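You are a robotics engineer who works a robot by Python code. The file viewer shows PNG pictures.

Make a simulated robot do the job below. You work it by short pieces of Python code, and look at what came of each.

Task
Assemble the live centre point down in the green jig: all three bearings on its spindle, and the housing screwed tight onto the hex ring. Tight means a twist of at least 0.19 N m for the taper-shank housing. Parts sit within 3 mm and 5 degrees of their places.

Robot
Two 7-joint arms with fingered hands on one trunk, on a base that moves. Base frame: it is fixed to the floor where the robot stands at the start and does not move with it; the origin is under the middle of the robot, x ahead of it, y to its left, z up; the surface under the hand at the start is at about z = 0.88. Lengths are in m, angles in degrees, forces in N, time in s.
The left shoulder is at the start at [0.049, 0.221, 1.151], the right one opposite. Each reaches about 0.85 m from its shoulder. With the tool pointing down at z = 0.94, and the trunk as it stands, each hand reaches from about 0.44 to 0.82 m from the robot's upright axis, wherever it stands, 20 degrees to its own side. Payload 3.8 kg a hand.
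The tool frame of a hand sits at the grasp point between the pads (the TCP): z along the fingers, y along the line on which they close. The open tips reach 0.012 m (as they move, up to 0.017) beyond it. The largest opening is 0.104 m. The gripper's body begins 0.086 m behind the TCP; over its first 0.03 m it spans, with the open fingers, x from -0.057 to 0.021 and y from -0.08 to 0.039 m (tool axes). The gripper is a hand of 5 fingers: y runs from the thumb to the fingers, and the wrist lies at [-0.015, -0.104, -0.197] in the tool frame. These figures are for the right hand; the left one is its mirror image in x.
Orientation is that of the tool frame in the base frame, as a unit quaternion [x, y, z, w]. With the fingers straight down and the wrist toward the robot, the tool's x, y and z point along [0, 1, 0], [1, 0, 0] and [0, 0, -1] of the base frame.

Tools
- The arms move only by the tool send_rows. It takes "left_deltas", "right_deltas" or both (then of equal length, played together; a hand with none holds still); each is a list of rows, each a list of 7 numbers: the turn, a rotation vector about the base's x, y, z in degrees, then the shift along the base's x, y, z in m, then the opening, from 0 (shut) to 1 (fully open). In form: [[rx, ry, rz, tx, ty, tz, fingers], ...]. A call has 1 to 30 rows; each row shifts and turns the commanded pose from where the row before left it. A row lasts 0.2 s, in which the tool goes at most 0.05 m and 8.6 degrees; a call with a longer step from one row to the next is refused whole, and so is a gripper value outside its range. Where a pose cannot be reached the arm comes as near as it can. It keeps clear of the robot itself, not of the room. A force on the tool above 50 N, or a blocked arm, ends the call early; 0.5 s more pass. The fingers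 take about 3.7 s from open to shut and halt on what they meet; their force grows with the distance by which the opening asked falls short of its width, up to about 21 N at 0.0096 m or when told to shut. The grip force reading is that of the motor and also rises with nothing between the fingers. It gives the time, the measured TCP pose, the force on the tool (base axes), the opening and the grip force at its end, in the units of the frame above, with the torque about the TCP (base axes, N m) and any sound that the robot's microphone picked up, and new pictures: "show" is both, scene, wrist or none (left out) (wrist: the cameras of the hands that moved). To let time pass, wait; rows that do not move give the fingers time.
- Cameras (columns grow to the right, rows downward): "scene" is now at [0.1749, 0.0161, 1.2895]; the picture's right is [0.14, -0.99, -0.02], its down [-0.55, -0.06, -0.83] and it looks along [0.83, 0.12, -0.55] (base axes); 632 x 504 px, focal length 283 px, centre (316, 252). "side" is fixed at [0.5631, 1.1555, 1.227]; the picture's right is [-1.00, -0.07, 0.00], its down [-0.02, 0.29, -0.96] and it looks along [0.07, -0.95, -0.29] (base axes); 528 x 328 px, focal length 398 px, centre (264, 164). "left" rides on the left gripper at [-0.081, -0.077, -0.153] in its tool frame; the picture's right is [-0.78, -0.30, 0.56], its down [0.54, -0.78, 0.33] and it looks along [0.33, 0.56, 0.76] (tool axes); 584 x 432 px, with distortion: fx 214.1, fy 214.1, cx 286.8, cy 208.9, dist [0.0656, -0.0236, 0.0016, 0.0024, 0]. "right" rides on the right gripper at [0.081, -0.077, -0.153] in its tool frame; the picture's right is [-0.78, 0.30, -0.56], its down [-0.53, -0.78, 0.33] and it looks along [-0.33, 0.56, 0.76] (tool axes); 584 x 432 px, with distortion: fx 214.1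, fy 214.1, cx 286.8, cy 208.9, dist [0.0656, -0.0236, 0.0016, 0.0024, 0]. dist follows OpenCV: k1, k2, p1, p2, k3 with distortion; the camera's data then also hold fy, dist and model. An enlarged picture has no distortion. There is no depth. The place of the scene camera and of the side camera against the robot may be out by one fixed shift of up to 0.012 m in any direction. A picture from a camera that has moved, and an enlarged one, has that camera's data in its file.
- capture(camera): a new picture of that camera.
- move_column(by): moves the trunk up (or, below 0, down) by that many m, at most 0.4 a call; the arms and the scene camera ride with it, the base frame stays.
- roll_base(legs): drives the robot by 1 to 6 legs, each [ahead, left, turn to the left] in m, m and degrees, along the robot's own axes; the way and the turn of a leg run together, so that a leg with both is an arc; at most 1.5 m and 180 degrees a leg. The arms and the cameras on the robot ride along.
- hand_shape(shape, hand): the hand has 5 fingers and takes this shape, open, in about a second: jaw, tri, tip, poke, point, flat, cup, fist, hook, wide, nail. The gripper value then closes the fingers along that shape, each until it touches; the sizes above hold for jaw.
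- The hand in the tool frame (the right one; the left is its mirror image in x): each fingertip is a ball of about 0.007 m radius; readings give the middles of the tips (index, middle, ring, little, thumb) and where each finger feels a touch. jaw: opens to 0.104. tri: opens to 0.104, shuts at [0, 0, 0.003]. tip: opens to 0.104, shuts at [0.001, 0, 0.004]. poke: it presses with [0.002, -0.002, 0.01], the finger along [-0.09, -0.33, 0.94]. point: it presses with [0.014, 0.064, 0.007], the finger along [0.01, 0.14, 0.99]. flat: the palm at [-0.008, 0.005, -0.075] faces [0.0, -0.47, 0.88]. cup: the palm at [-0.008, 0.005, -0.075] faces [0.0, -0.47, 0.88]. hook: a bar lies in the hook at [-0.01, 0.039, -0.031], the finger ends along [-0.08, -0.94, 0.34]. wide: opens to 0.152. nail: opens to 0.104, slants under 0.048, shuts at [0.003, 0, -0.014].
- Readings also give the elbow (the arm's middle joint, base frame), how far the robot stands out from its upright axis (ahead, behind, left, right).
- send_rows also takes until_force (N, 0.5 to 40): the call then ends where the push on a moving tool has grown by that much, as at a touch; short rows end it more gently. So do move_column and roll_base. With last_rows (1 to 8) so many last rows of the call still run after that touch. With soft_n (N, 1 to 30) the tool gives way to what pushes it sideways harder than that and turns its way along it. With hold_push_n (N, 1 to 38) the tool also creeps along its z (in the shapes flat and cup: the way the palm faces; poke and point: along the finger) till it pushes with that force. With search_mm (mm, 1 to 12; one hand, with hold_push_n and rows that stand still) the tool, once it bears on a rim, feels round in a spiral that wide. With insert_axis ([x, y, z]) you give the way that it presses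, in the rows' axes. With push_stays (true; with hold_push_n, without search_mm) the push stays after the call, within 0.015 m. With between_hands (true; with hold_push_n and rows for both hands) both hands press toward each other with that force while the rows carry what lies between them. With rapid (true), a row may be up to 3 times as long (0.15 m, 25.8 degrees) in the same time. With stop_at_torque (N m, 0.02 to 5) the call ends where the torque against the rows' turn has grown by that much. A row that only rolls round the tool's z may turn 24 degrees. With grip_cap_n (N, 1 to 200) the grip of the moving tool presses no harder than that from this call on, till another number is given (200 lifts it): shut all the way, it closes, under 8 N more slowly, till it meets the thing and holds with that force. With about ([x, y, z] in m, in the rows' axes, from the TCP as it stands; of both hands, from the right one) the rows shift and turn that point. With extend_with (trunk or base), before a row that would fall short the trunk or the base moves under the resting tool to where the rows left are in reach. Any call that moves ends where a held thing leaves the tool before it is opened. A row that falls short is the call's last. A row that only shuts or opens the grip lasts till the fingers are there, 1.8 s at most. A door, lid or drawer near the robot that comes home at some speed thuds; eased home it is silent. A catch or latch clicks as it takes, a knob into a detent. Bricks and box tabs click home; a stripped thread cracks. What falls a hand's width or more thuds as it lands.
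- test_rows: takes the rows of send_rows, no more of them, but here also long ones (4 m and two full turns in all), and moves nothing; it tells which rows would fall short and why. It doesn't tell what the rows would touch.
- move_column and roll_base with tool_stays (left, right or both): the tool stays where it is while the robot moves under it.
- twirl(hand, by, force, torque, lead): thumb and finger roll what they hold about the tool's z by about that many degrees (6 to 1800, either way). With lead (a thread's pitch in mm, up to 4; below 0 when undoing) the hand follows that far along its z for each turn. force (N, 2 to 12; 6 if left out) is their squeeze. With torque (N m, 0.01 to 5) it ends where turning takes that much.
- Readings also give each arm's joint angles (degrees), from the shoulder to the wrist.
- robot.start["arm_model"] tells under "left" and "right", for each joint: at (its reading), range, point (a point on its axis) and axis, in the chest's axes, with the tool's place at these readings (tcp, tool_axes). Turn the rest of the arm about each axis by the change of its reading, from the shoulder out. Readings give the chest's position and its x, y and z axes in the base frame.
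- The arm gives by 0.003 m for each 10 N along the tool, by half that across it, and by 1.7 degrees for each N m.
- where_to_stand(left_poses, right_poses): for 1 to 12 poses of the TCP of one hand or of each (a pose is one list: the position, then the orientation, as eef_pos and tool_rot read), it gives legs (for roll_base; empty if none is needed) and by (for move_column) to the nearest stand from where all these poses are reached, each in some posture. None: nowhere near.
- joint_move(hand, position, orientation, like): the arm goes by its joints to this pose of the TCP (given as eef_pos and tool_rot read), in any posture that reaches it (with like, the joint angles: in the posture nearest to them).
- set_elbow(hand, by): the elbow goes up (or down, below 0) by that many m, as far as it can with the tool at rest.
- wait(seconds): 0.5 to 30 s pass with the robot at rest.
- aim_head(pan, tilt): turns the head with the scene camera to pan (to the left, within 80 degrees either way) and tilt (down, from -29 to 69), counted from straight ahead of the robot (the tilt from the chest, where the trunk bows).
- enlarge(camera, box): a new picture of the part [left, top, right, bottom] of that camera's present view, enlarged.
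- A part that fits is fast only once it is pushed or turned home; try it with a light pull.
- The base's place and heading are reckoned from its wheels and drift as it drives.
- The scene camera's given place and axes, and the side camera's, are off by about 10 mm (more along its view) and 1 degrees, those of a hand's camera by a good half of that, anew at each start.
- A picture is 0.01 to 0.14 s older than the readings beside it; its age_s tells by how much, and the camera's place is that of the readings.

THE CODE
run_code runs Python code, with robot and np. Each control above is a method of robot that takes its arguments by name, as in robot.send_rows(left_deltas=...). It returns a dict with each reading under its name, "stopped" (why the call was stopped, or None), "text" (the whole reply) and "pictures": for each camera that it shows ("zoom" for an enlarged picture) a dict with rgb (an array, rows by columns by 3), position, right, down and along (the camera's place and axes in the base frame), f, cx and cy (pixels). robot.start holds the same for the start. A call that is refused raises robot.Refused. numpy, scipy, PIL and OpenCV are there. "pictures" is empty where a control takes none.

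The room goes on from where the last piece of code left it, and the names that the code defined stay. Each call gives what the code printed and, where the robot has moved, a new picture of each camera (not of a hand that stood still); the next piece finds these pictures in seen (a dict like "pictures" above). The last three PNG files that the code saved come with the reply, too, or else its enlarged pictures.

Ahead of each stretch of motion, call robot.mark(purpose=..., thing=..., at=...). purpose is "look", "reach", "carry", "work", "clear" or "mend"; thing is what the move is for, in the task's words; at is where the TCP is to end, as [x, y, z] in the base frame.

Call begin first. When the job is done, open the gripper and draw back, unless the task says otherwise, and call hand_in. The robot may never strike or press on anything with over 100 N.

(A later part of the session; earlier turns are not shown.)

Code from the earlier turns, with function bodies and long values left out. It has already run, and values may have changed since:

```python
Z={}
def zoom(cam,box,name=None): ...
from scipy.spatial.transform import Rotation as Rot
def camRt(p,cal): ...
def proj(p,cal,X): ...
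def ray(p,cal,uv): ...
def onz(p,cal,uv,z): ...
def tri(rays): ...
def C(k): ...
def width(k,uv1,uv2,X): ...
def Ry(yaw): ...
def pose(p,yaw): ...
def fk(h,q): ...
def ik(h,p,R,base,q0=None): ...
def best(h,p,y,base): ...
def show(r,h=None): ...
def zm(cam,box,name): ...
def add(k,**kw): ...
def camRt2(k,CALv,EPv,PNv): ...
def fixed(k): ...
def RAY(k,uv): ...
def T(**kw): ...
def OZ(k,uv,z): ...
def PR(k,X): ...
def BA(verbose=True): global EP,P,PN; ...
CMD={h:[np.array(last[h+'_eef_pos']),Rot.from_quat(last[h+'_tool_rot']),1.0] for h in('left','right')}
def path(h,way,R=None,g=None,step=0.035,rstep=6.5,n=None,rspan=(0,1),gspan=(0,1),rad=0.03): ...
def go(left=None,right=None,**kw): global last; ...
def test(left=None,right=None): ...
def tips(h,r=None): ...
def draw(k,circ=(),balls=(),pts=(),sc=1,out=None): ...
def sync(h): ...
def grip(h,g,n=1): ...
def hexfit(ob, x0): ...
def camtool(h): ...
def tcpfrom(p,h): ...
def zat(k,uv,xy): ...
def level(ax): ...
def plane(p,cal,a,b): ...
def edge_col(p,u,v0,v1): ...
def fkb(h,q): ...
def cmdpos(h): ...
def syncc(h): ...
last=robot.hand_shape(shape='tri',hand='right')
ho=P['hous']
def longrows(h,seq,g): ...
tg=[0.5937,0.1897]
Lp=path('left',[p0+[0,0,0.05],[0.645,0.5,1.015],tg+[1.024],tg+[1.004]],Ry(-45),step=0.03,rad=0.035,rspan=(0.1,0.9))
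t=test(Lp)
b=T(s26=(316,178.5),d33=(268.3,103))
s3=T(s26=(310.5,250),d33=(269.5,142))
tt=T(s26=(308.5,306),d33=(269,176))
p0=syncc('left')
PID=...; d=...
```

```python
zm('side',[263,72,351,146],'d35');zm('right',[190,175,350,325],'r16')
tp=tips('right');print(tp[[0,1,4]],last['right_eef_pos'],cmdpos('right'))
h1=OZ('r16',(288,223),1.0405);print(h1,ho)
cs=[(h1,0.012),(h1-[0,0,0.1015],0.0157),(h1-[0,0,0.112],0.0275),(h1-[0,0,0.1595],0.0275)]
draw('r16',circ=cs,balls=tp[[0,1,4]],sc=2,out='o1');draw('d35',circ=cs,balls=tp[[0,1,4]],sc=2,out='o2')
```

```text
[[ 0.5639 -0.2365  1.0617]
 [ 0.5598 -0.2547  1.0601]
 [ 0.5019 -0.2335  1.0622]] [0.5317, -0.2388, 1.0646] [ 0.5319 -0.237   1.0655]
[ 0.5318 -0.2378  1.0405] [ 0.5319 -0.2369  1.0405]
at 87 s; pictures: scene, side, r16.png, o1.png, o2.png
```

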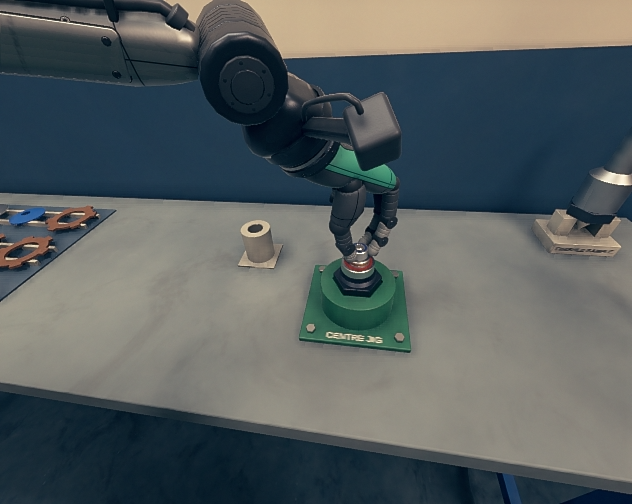

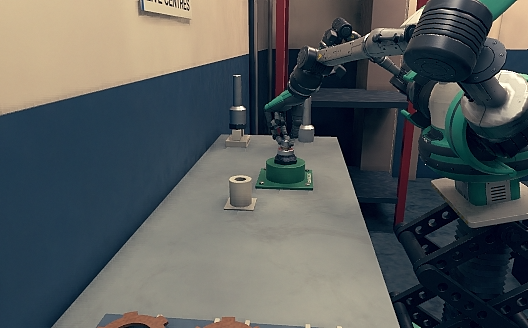

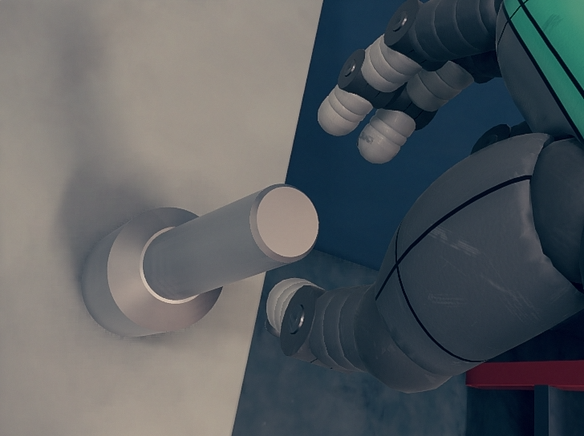

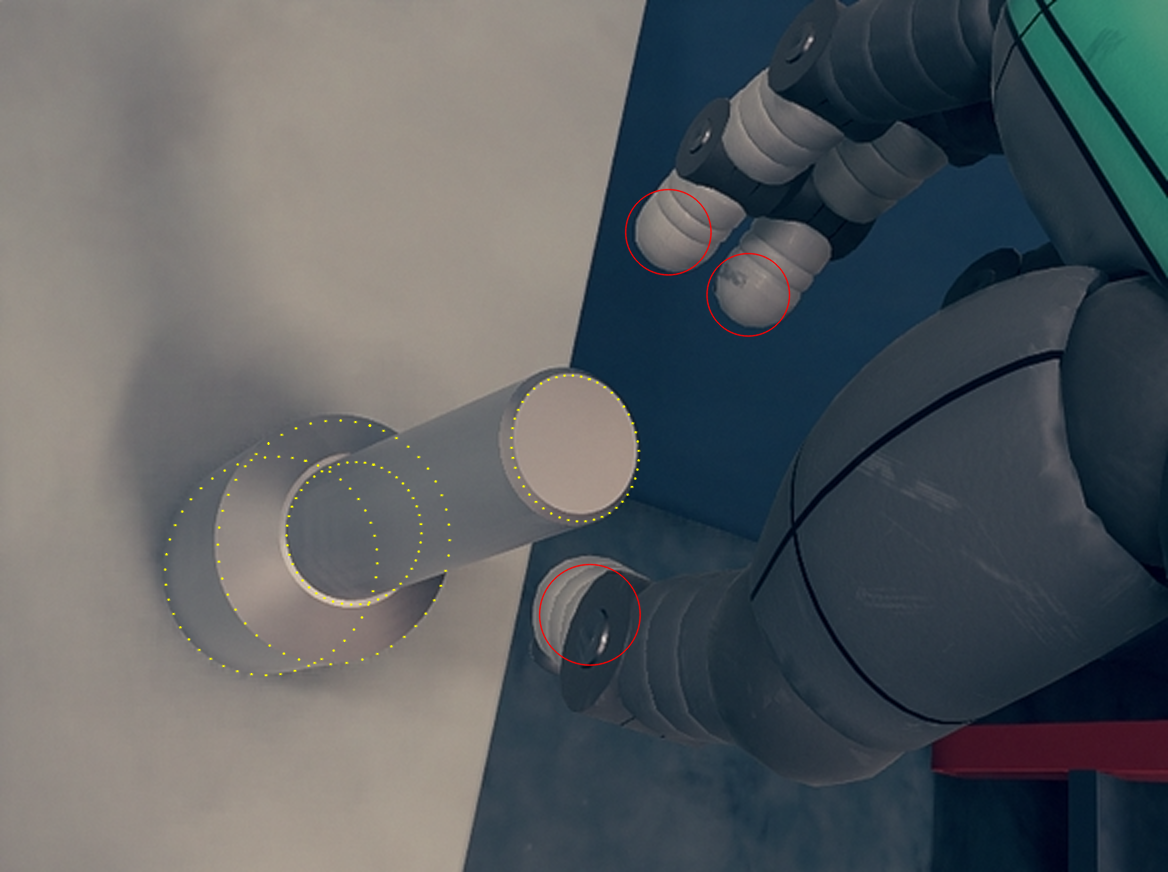

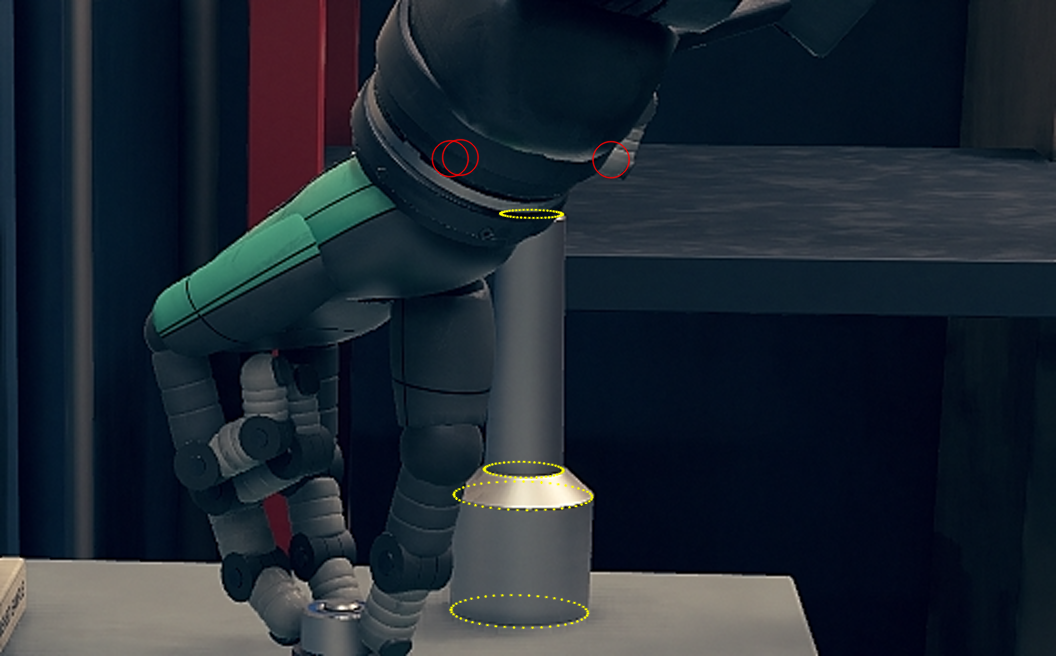

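```python
robot.mark(purpose='clear',thing='small (blue) bearing',at=[0.66,0.47,1.05])
go(left=grip('left',0.33));print(last['left_opening'],last.get('left_touch'),last['left_force'])
p0=syncc('left');q0=syncc('right')
Lp=path('left',[[p0[0],p0[1],1.045],[0.66,0.47,1.05]],step=0.035)
Rp=path('right',[[0.5322,-0.2373,1.016]],n=len(Lp[0]))
t=test(Lp,Rp)
if 'every row is in reach' in t and not last.get('left_touch'):
    robot.mark(purpose='reach',thing='housing',at=[0.5322,-0.2373,1.016])
    go(Lp,Rp);print(last['stopped'],last['right_eef_pos'],last['right_force'],last.get('right_touch'))
    if not last['stopped'] and np.linalg.norm(np.array(last['right_eef_pos'][:2])-h1[:2])<0.0025:
        go(right=grip('right',0),grip_cap_n=200)
    show(last,'right');PID+=1
zm('side',[245,72,365,175],'d36');zm('scene',[310,215,410,299],'s28');zm('right',[190,175,350,325],'r17')
```

```text
0.0337 None [0.7, -0.1, 0.3]
every row is in reach
left fingertips at the last pose, as now bent (base frame): [[0.67, 0.447, 1.046], [0.683, 0.459, 1.046], [0.673, 0.492, 1.106], [0.68, 0.501, 1.112], [0.642, 0.488, 1.047]]
right fingertips at the last pose, as now bent (base frame): [[0.564, -0.235, 1.012], [0.56, -0.253, 1.012], [0.52, -0.26, 1.072], [0.517, -0.271, 1.078], [0.502, -0.231, 1.013]]
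None [0.5318, -0.2378, 1.0168] [0.0, -1.1, -0.2] None
stopped: None
t: 94.0
right_eef_pos: [0.5319, -0.2373, 1.0146]
right_tool_rot: [0.776, 0.631, 0.001, -0.002]
right_force: [-0.5, 1.0, 0.2]
right_mean force: [-0.07, 0.14, 0.21]
right_wrist_torque: [0.0, -0.01, 0.07]
right_opening: 0.0183
right_gripper_force: 20.8
right_shape: tri
right_fingertips: [[0.0077, 0.0164, 0.0041], [-0.0086, 0.0163, 0.004], [-0.0245, -0.0068, -0.0615], [-0.0356, -0.0075, -0.067], [-0.0003, -0.018, 0.0038]]
right_touch: [[0.0069, 0.0125, 0.0042], [-0.0073, 0.0121, 0.0034], -, -, [0.0005, -0.0128, 0.0033]]
right_joint angles: [102.9, 101.1, -62.7, 125.4, -96.1, 81.9, -143.3]
right_elbow: [0.1436, -0.3471, 1.0839]
right joints allow a turn about the tool's z of: [40.0, -20.0]
trunk travel left (down, up): [-0.158, 0.299]
robot x, y, heading: [0.1027, 0.1672, -0.0]
stands out: [0.619, 0.392, 0.544, 0.579]
chest position: [0.1366, 0.168, 1.0792]
chest axes: [[0.9728, 0.0005, -0.2315], [-0.0006, 1.0, -0.0001], [0.2315, 0.0003, 0.9728]]
head pan, tilt: [7.9, 25.6]
at 94 s; pictures: scene, right, left, side, d36.png, s28.png, r17.png
```

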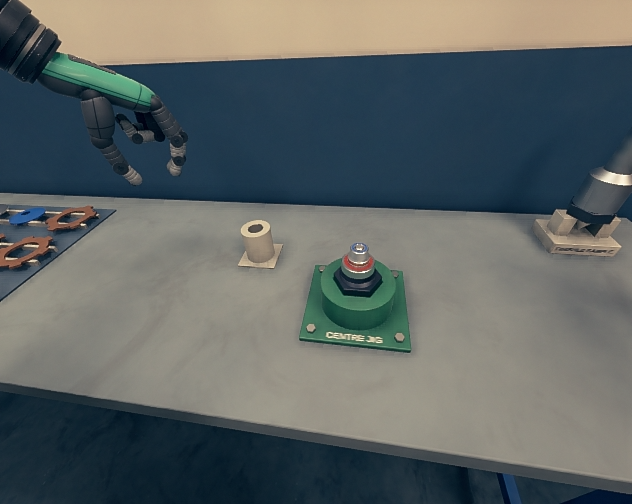

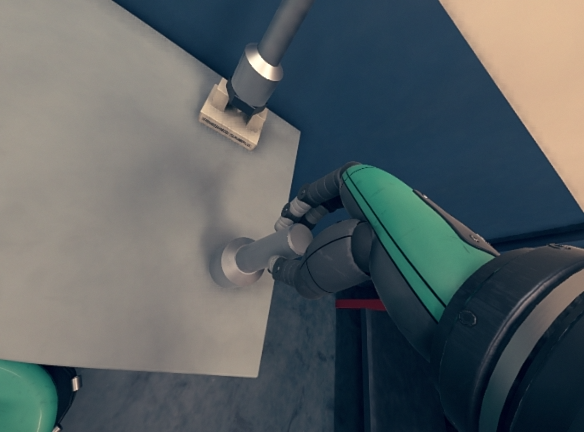

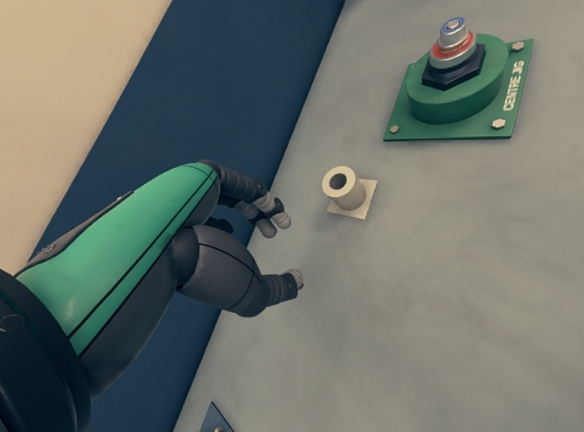

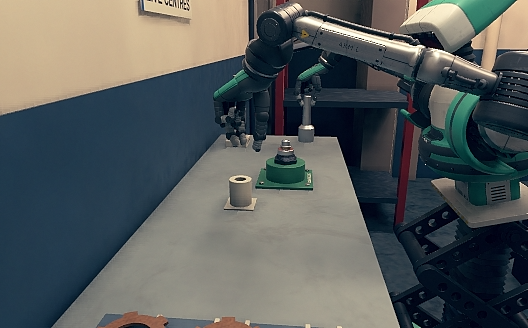

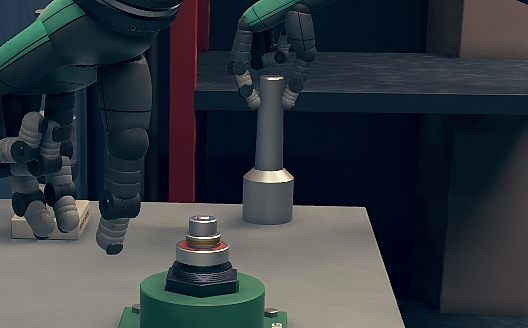

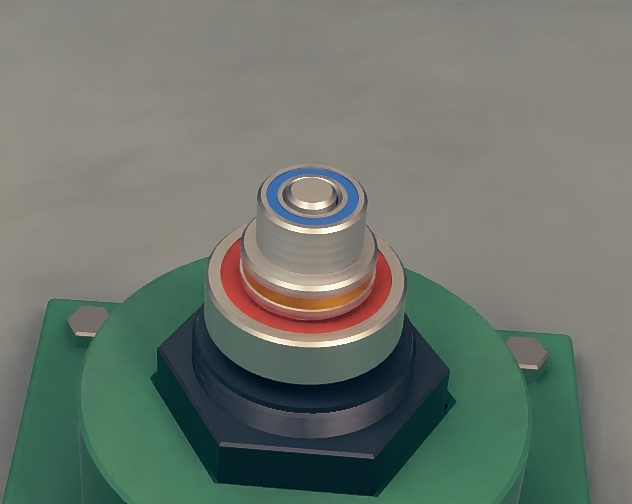

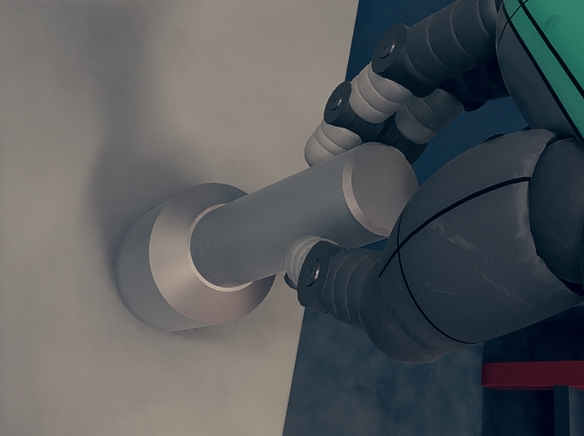

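```python
robot.mark(purpose='carry',thing='housing',at=[0.596,0.19,1.082])
q0=syncc('right')
go(right=path('right',[q0+[0,0,0.02]],n=4));show(last,'right');PID+=1
zm('side',[245,72,365,175],'d37');zm('right',[190,175,350,325],'r18')
q0=syncc('right');print(q0)
Rp=path('right',[[0.56,-0.06,1.12],[0.585,0.12,1.148],[0.596,0.19,1.148],[0.596,0.19,1.135]],Ry(40),step=0.02,rad=0.04,rspan=(0.15,0.95));test(right=Rp);print(len(Rp[0]))
```

```text
stopped: None
t: 95.8
right_eef_pos: [0.5329, -0.237, 1.0358]
right_tool_rot: [0.776, 0.631, 0.001, -0.003]
right_force: [-0.9, 0.1, -11.7]
right_wrist_torque: [-0.03, 0.02, 0.02]
right_opening: 0.0172
right_gripper_force: 20.8
right_shape: tri
right_fingertips: [[0.008, 0.0168, 0.0043], [-0.0086, 0.0163, 0.004], [-0.0261, -0.0045, -0.0654], [-0.0367, -0.0052, -0.0714], [-0.0003, -0.0171, 0.0034]]
right_touch: [[0.0073, 0.0129, 0.004], [-0.007, 0.0126, 0.0047], -, -, [0.0001, -0.0128, 0.0032]]
right_joint angles: [103.8, 98.9, -59.6, 123.4, -94.8, 85.8, -143.8]
right_elbow: [0.1545, -0.3452, 1.0804]
right joints allow a turn about the tool's z of: [40.0, -20.0]
trunk travel left (down, up): [-0.158, 0.299]
robot x, y, heading: [0.1028, 0.1672, -0.0]
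stands out: [0.62, 0.392, 0.543, 0.581]
chest position: [0.1378, 0.1661, 1.0799]
chest axes: [[0.9726, 0.0007, -0.2326], [-0.0005, 1.0, 0.0009], [0.2326, -0.0007, 0.9726]]
head pan, tilt: [7.9, 25.6]
[ 0.5319 -0.2371  1.0363]
every row is in reach
right fingertips at the last pose, as now bent (base frame): [[0.604, 0.207, 1.131], [0.614, 0.193, 1.131], [0.61, 0.167, 1.201], [0.616, 0.158, 1.206], [0.583, 0.179, 1.132]]
26
at 96 s; pictures: scene, right, side, d37.png, r18.png
```

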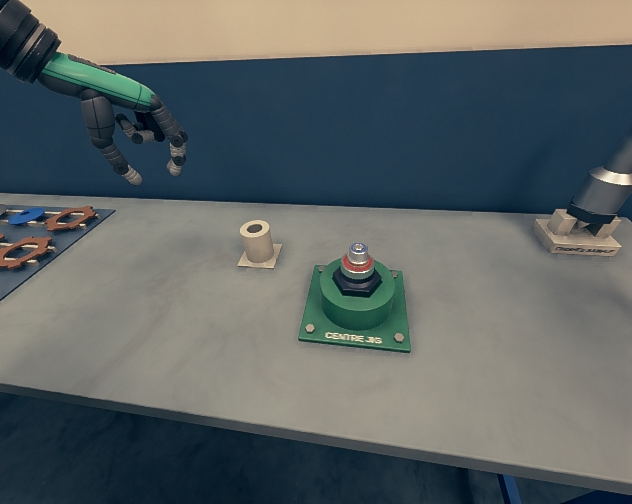

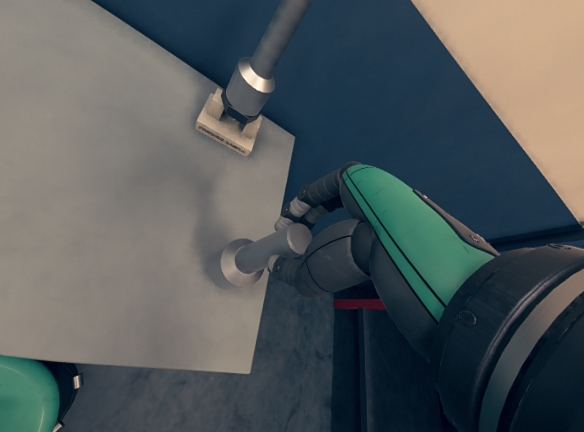

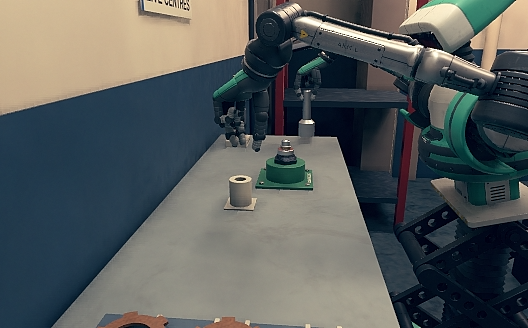

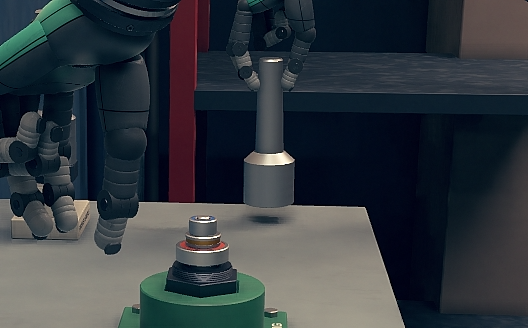

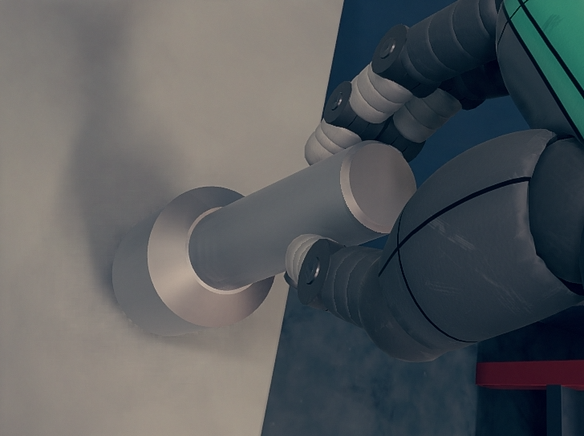

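```python
Rp=path('right',[[0.56,-0.06,1.12],[0.585,0.12,1.146],[0.5955,0.19,1.146],[0.5955,0.19,1.128]],Ry(40),step=0.02,rad=0.04,rspan=(0.15,0.95))
go(right=Rp);show(last,'right');PID+=1
zm('side',[225,65,355,175],'d38');zm('scene',[290,95,450,305],'s29');zm('right',[190,175,350,325],'r19')
```

```text
stopped: None
t: 102.1
right_eef_pos: [0.5941, 0.1872, 1.1281]
right_tool_rot: [0.426, 0.905, -0.002, 0.0]
right_force: [-0.7, 0.0, -12.4]
right_wrist_torque: [0.01, 0.02, 0.0]
right_opening: 0.0165
right_gripper_force: 21.3
right_shape: tri
right_fingertips: [[0.0087, 0.0158, 0.0044], [-0.0086, 0.0163, 0.004], [-0.0261, -0.0045, -0.0654], [-0.0367, -0.0052, -0.0714], [-0.0002, -0.0181, 0.0033]]
right_touch: [[0.0081, 0.0122, 0.0043], [-0.0082, 0.0109, 0.004], -, -, [-0.0005, -0.013, 0.0018]]
right_joint angles: [115.0, 24.4, -59.9, 95.7, -96.1, 92.6, -147.7]
right_elbow: [0.4434, -0.1518, 1.1414]
right joints allow a turn about the tool's z of: [110.0, -20.0]
trunk travel left (down, up): [-0.158, 0.299]
robot x, y, heading: [0.1028, 0.1672, -0.0]
stands out: [0.62, 0.392, 0.544, 0.393]
chest position: [0.1375, 0.1682, 1.0802]
chest axes: [[0.9727, 0.0005, -0.2322], [-0.0005, 1.0, -0.0001], [0.2322, 0.0002, 0.9727]]
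head pan, tilt: [7.9, 25.6]
at 102 s; pictures: scene, right, side, d38.png, s29.png, r19.png
```

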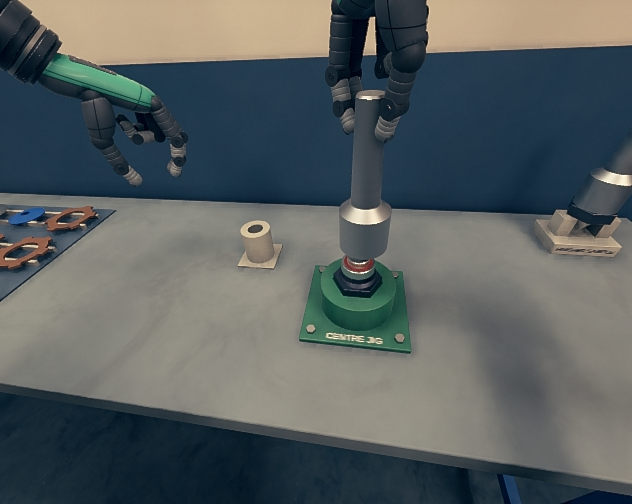

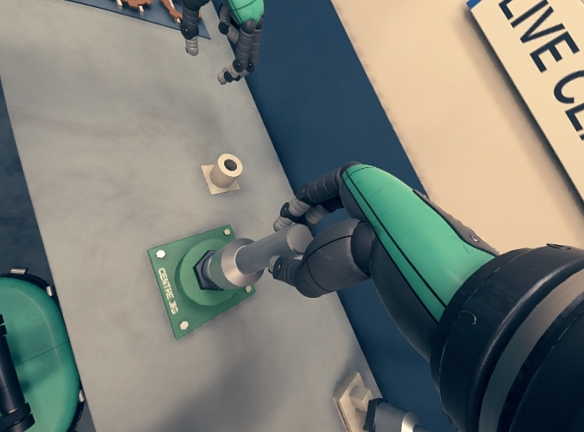

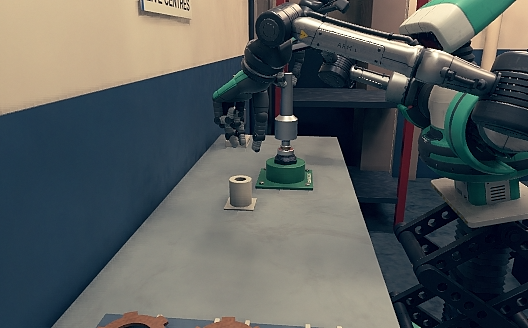

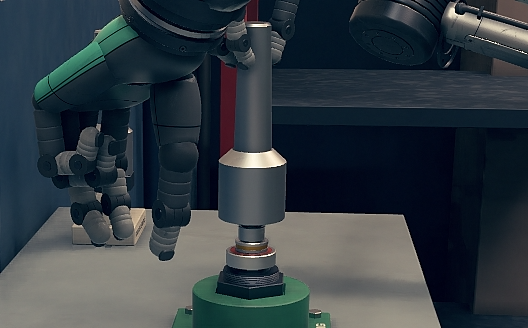

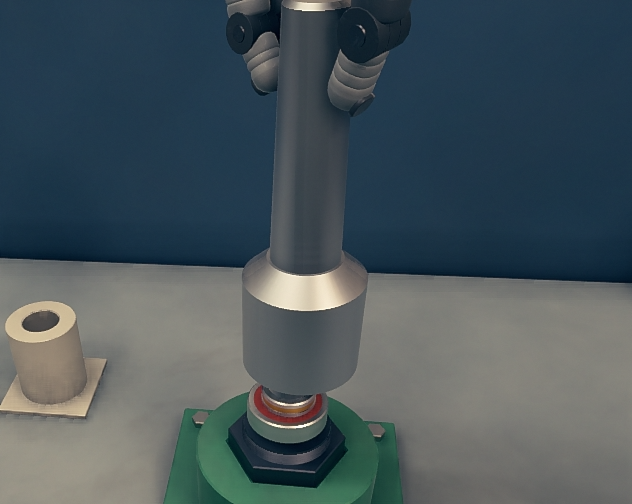

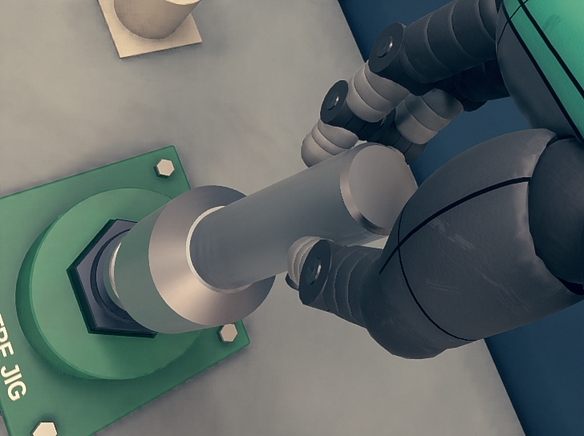

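```python
zm('side',[243,108,331,163],'d39');zm('scene',[305,195,425,291],'s30');zm('scene',[318,75,423,159],'s31')
print(cmdpos('right'))
```

```text
[0.5953 0.1897 1.1282]
at 102 s; pictures: scene, side, d39.png, s30.png, s31.png
```

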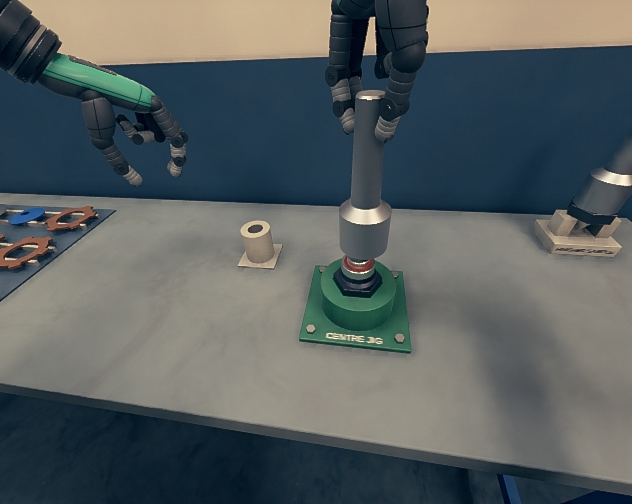

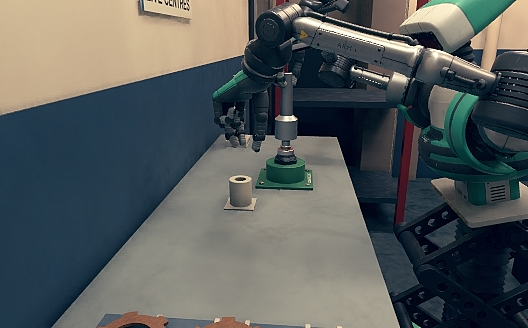

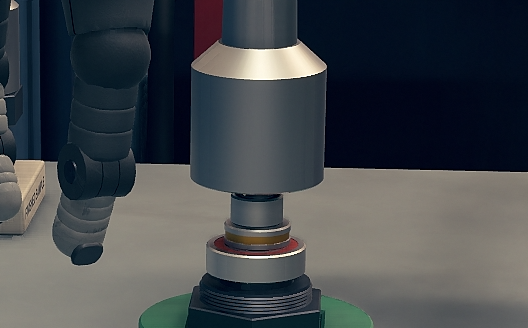

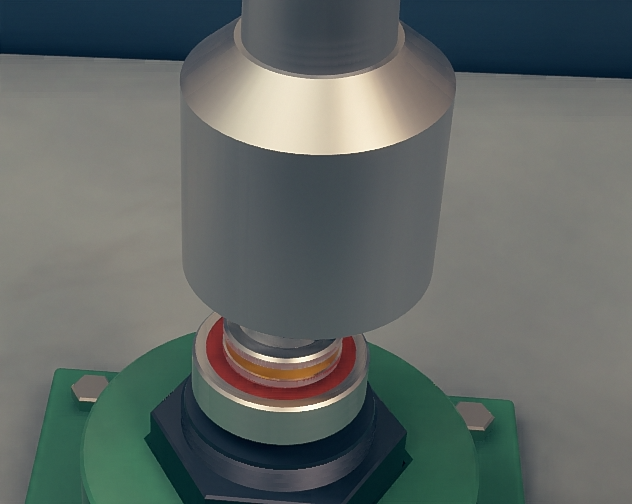

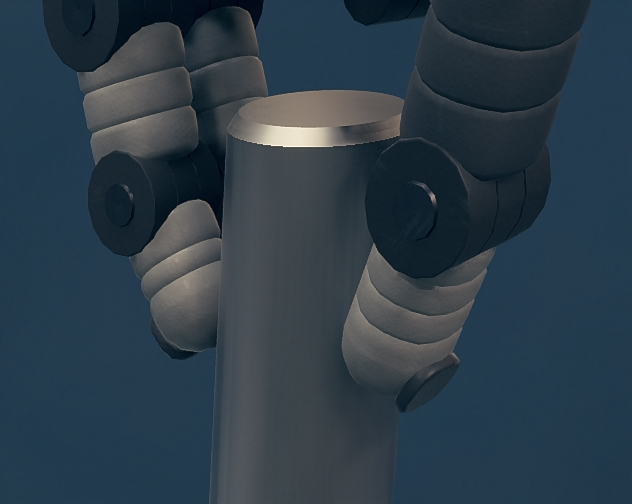

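```python
def vplane(k,a,b):
    t,d1=RAY(k,a);_,d2=RAY(k,b);m=d1+d2;return t,m/np.linalg.norm(m)
hb=tri([vplane('s30',(183,259),(433,266)),vplane('d39',(190.5,177),(324,179))])
hm=tri([vplane('s30',(180,80),(456,88)),vplane('d39',(191,68),(327,68))])
htop=T(s31=(322,108.5),d38=(255.7,24))
rb=tri([vplane('s30',(192,356),(369,361)),vplane('d39',(206,247),(305.5,247))])
ax=(htop-hb)/np.linalg.norm(htop-hb);print(hb,hm,htop,rb,np.degrees(ax[:2]))
```

```text
[0.5944 0.1852 0.9914] [0.5945 0.1861 1.0383] [0.5938 0.1881 1.1509] [0.5942 0.1897 0.9623] [-0.1945  1.0447]
at 102 s; pictures: none, as the robot has not moved
```

```python
q0=syncc('right')
go(right=path('right',[q0+[-0.0004,0.0003,-0.024]],level(ax)*CMD['right'][1],n=6,rspan=(0,0.6)),until_force=5);show(last,'right');PID+=1
print(cmdpos('right'))
zm('side',[225,70,360,165],'d40');zm('scene',[305,205,425,301],'s32');zm('scene',[318,90,423,174],'s33')
```

```text
stopped: None
t: 104.0
right_eef_pos: [0.5938, 0.1901, 1.1042]
right_tool_rot: [0.423, 0.906, 0.005, -0.006]
right_force: [0.8, -0.3, -11.2]
right_wrist_torque: [-0.02, 0.0, 0.02]
right_opening: 0.0175
right_gripper_force: 21.0
right_shape: tri
right_fingertips: [[0.0085, 0.0161, 0.0027], [-0.0086, 0.0163, 0.004], [-0.0261, -0.0045, -0.0654], [-0.0367, -0.0052, -0.0714], [-0.0002, -0.0181, 0.0033]]
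right_touch: [[0.0073, 0.0126, 0.005], [-0.0076, 0.0124, 0.0037], -, -, [0.0006, -0.0127, 0.0033]]
right_joint angles: [111.9, 26.2, -60.6, 99.3, -97.2, 90.1, -146.6]
right_elbow: [0.4452, -0.1588, 1.1229]
right joints allow a turn about the tool's z of: [120.0, -20.0]
trunk travel left (down, up): [-0.158, 0.299]
robot x, y, heading: [0.1028, 0.1672, -0.0]
stands out: [0.62, 0.392, 0.544, 0.401]
chest position: [0.1376, 0.1683, 1.0802]
chest axes: [[0.9726, 0.0005, -0.2323], [-0.0005, 1.0, -0.0002], [0.2323, 0.0003, 0.9726]]
head pan, tilt: [7.9, 25.6]
[0.595  0.1894 1.104 ]
at 104 s; pictures: scene, right, side, d40.png, s32.png, s33.png
```

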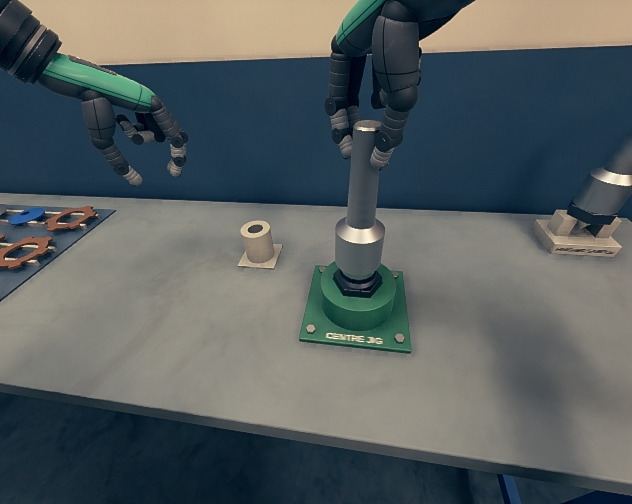

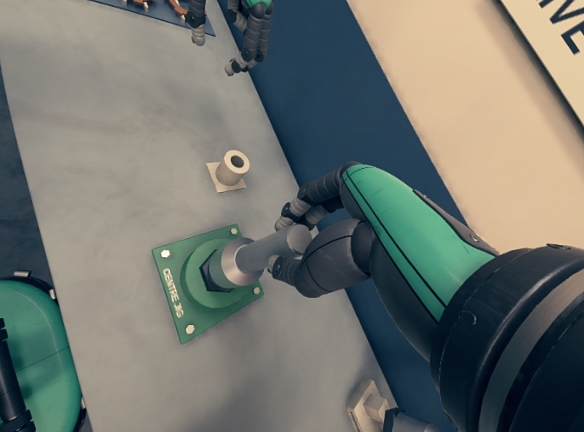

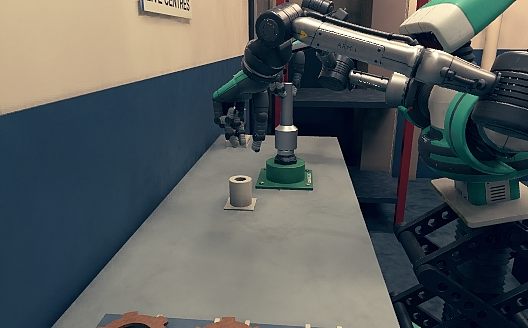

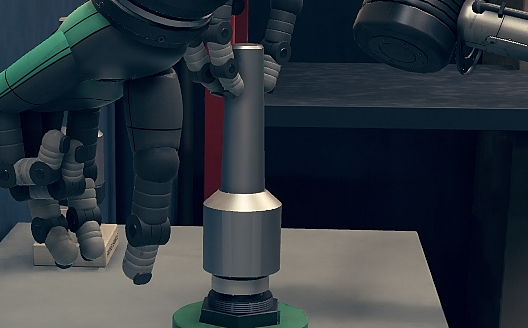

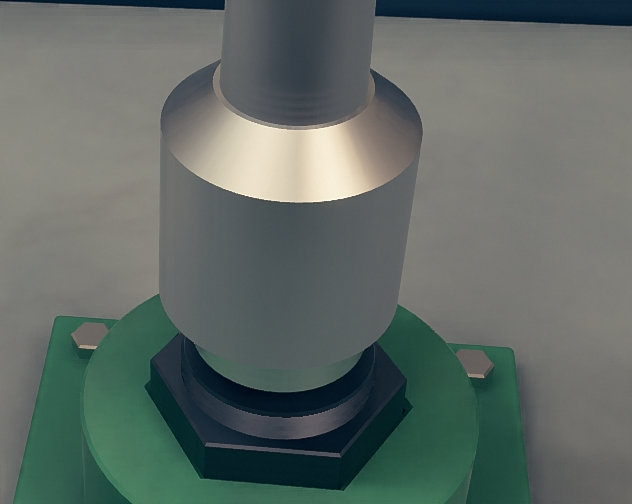

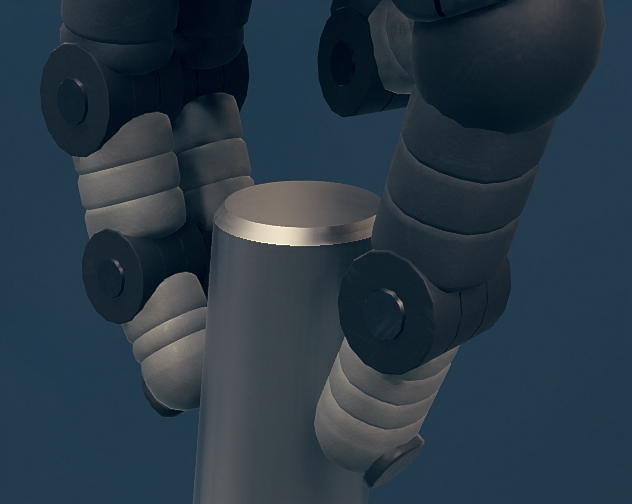

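```python
hb=tri([vplane('s32',(159.5,289),(399.5,297)),vplane('d40',(203,266),(280.5,267))])
htop=T(s33=(304,204.5),d40=(245,45.5))
ax=(htop-hb)/np.linalg.norm(htop-hb);print(hb,htop,np.degrees(ax[:2]))
d=np.r_[np.array([0.5942,0.1896])-hb[:2],0];print(d)
if np.linalg.norm(d)<0.002:
    q0=syncc('right');d=d*0.6
    go(right=path('right',[q0+d+[0,0,-0.005],q0+d+[0,0,-0.026]],n=12,rad=0.002),until_force=12);show(last,'right');PID+=1
zm('side',[243,115,331,170],'d41');zm('scene',[305,205,425,301],'s34');zm('scene',[318,110,423,194],'s35')
```

```text
[0.593  0.1902 0.968 ] [0.5939 0.1888 1.1269] [ 0.3407 -0.5077]
[ 0.0012 -0.0006  0.    ]
stopped: None
t: 106.6
right_eef_pos: [0.5936, 0.1908, 1.081]
right_tool_rot: [0.421, 0.907, 0.005, -0.005]
right_force: [-2.2, 1.2, -7.1]
right_wrist_torque: [-0.06, 0.01, 0.0]
right_opening: 0.0175
right_gripper_force: 20.6
right_shape: tri
right_fingertips: [[0.0085, 0.0161, 0.0027], [-0.0086, 0.0163, 0.004], [-0.0261, -0.0045, -0.0654], [-0.0367, -0.0052, -0.0714], [-0.0002, -0.0181, 0.0033]]
right_touch: [[0.0071, 0.012, 0.0028], [-0.0077, 0.0118, 0.0048], -, -, [0.0005, -0.0132, 0.0026]]
right_joint angles: [109.3, 27.6, -61.7, 102.1, -98.9, 88.0, -145.9]
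right_elbow: [0.4419, -0.1649, 1.1132]
right joints allow a turn about the tool's z of: [130.0, -20.0]
trunk travel left (down, up): [-0.158, 0.299]
robot x, y, heading: [0.1027, 0.1672, -0.0]
stands out: [0.619, 0.392, 0.544, 0.406]
chest position: [0.1358, 0.1681, 1.0804]
chest axes: [[0.9729, 0.0005, -0.2312], [-0.0006, 1.0, -0.0002], [0.2312, 0.0004, 0.9729]]
head pan, tilt: [7.9, 25.6]
at 107 s; pictures: scene, right, side, d41.png, s34.png, s35.png
```

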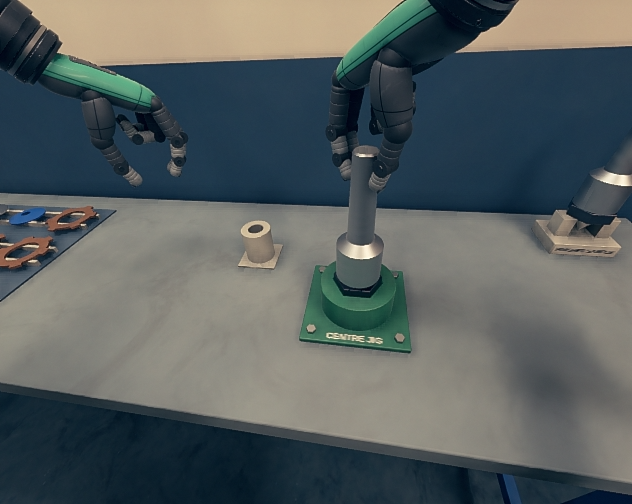

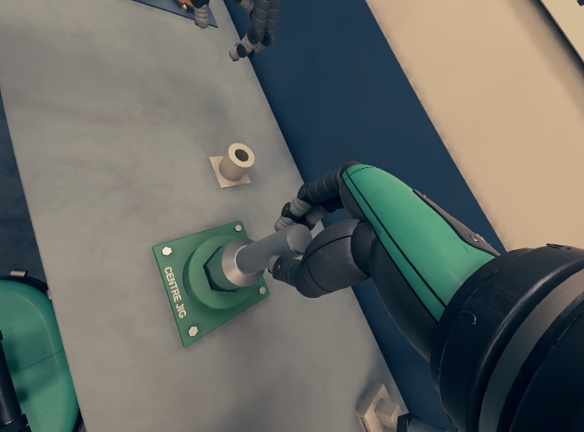

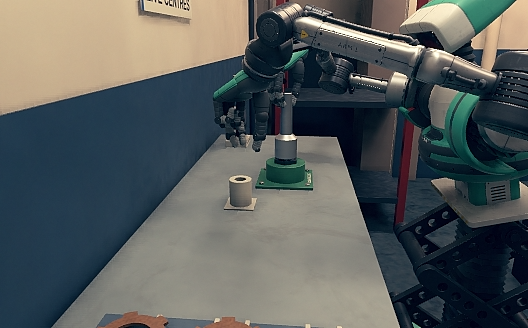

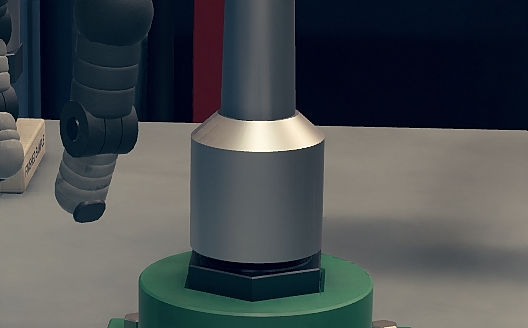

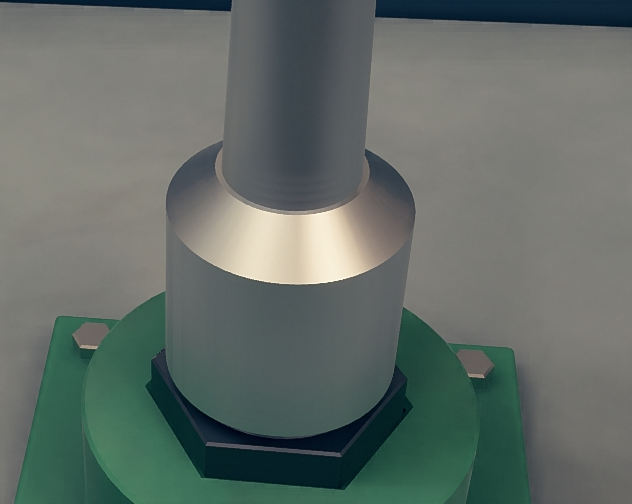

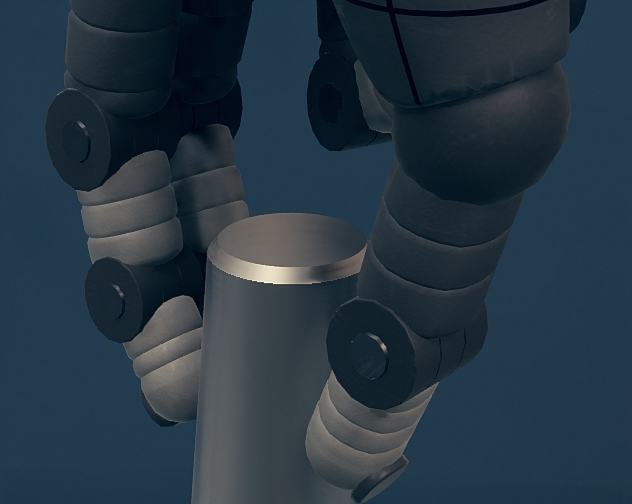

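```python
def gauge(name):
    p=zm('scene',[305,205,425,301],name);g=p['rgb'].astype(float).mean(2)
    def edge(cols,r0,r1,sg):
        d=sg*np.diff(g[r0:r1,cols[0]:cols[1]].mean(1));i=d[2:-2].argmax()+2;w=d[i-2:i+3].clip(0);return r0+.5+(w*np.arange(i-2,i+3)).sum()/w.sum()
    a=edge((290,304),265,325,-1);b=edge((270,280),468,500,1)
    return round(a,2),round(b,2),round(b-a,2)
print(gauge('s36'))
robot.mark(purpose='work',thing='housing',at=[0.594,0.19,1.078])
q0=syncc('right')
Rp=path('right',[q0+[0,0,-0.0015]],Rot.from_euler('z',-45,degrees=True)*CMD['right'][1],n=8)
go(right=Rp,stop_at_torque=0.17);show(last,'right');PID+=1
zm('side',[243,115,331,170],'d42');print(gauge('s37'));zm('right',[190,175,350,325],'r20')
```

```text
(np.float64(283.93), np.float64(483.46), np.float64(199.53))
stopped: None
t: 108.8
right_eef_pos: [0.5949, 0.1896, 1.0803]
right_tool_rot: [0.737, 0.675, 0.01, -0.003]
right_force: [-0.2, 2.5, 1.1]
right_wrist_torque: [0.03, 0.06, 0.05]
right_opening: 0.018
right_gripper_force: 21.3
right_shape: tri
right_fingertips: [[0.0085, 0.0161, 0.0027], [-0.0086, 0.0163, 0.004], [-0.0261, -0.0045, -0.0654], [-0.0367, -0.0052, -0.0714], [-0.0007, -0.0181, 0.0025]]
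right_touch: [[0.0072, 0.0117, 0.0041], [-0.0069, 0.0117, 0.0032], -, -, [-0.0009, -0.0126, 0.003]]
right_joint angles: [124.6, 20.8, -77.0, 100.9, -104.2, 101.7, -98.2]
right_elbow: [0.4404, -0.1283, 1.1762]
right joints allow a turn about the tool's z of: [90.0, -60.0]
trunk travel left (down, up): [-0.158, 0.299]
robot x, y, heading: [0.1027, 0.1672, -0.0]
stands out: [0.619, 0.392, 0.544, 0.361]
chest position: [0.1369, 0.1679, 1.0781]
chest axes: [[0.9725, 0.0005, -0.233], [-0.0006, 1.0, -0.0005], [0.233, 0.0006, 0.9725]]
head pan, tilt: [7.9, 25.6]
(np.float64(274.69), np.float64(475.05), np.float64(200.36))
at 109 s; pictures: scene, right, side, d42.png, s37.png, r20.png
```

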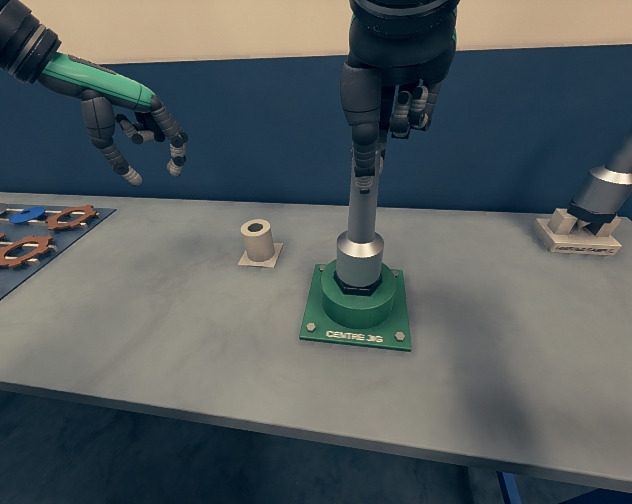

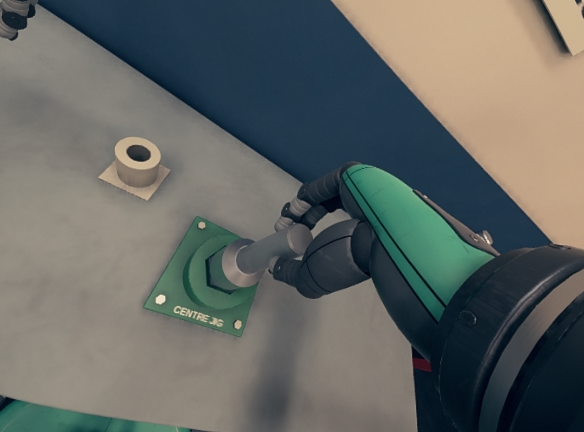

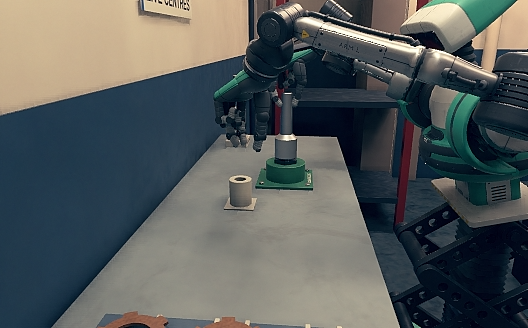

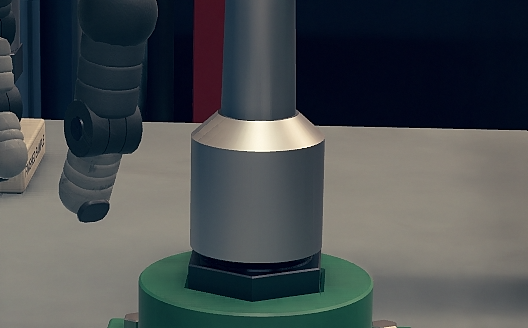

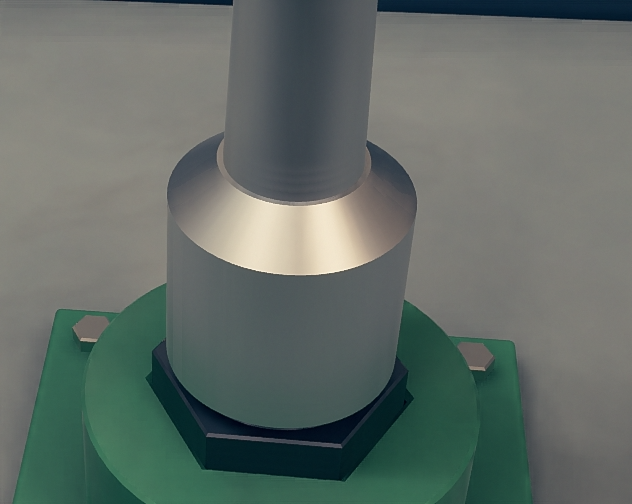

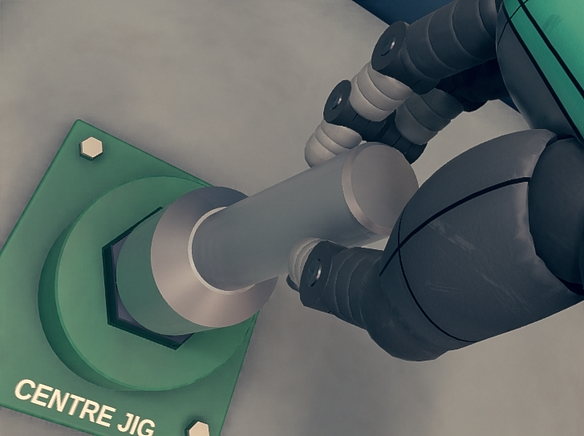

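```python
def sgauge(name):
    p=Z[name] if name in Z else zm('side',[243,115,331,170],name);g=p['rgb'].astype(float).mean(2)
    def edge(cols,r0,r1,sg):
        d=sg*np.diff(g[r0:r1,cols[0]:cols[1]].mean(1));i=d[2:-2].argmax()+2;w=d[i-2:i+3].clip(0);return float(round(r0+.5+(w*np.arange(i-2,i+3)).sum()/w.sum(),2))
    return edge((235,280),142,172,-1),edge((235,280),112,140,1),edge((240,270),255,285,-1)
print(sgauge('d41'),sgauge('d42'))
go(right=grip('right',0.4));print(last.get('right_touch'),last['right_eef_pos'],last['right_force'])
q0=syncc('right');print(q0)
go(right=path('right',[[0.5955,0.1898,1.094]],Ry(-5),g=0.7,n=3))
last=robot.hand_shape(shape='tip',hand='right');CMD['right'][2]=1.0
show(last,'right');PID+=1
print(sgauge('d43'));zm('scene',[300,70,460,198],'s38');zm('right',[190,175,380,345],'r21')
```

```text
(151.11, 120.39, 262.6) (150.9, 120.36, 262.5)
None [0.5954, 0.1899, 1.0805] [-0.6, -0.3, 0.0]
[0.5957 0.1897 1.0764]
stopped: None
t: 114.6
right_eef_pos: [0.5943, 0.1885, 1.0944]
right_tool_rot: [0.738, 0.675, 0.003, -0.002]
right_force: [-0.5, -0.3, 1.2]
right_wrist_torque: [0.0, 0.04, 0.0]
right_opening: 0.0986
right_gripper_force: 0.1
right_shape: tip
right_fingertips: [[0.0, 0.0584, 0.0022], [-0.0092, -0.004, -0.0421], [-0.0255, -0.0066, -0.0555], [-0.0363, -0.008, -0.0617], [0.0, -0.0604, 0.0008]]
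right_joint angles: [129.2, 20.3, -79.5, 98.5, -100.3, 100.6, -99.4]
right_elbow: [0.4315, -0.1275, 1.1967]
trunk travel left (down, up): [-0.156, 0.3]
robot x, y, heading: [0.1028, 0.1672, -0.0]
stands out: [0.619, 0.392, 0.544, 0.358]
chest position: [0.1375, 0.1684, 1.0792]
chest axes: [[0.9722, 0.0005, -0.234], [-0.0006, 1.0, -0.0002], [0.234, 0.0003, 0.9722]]
head pan, tilt: [7.9, 25.6]
(151.43, 120.83, 262.96)
at 115 s; pictures: scene, right, side, d43.png, s38.png, r21.png
```

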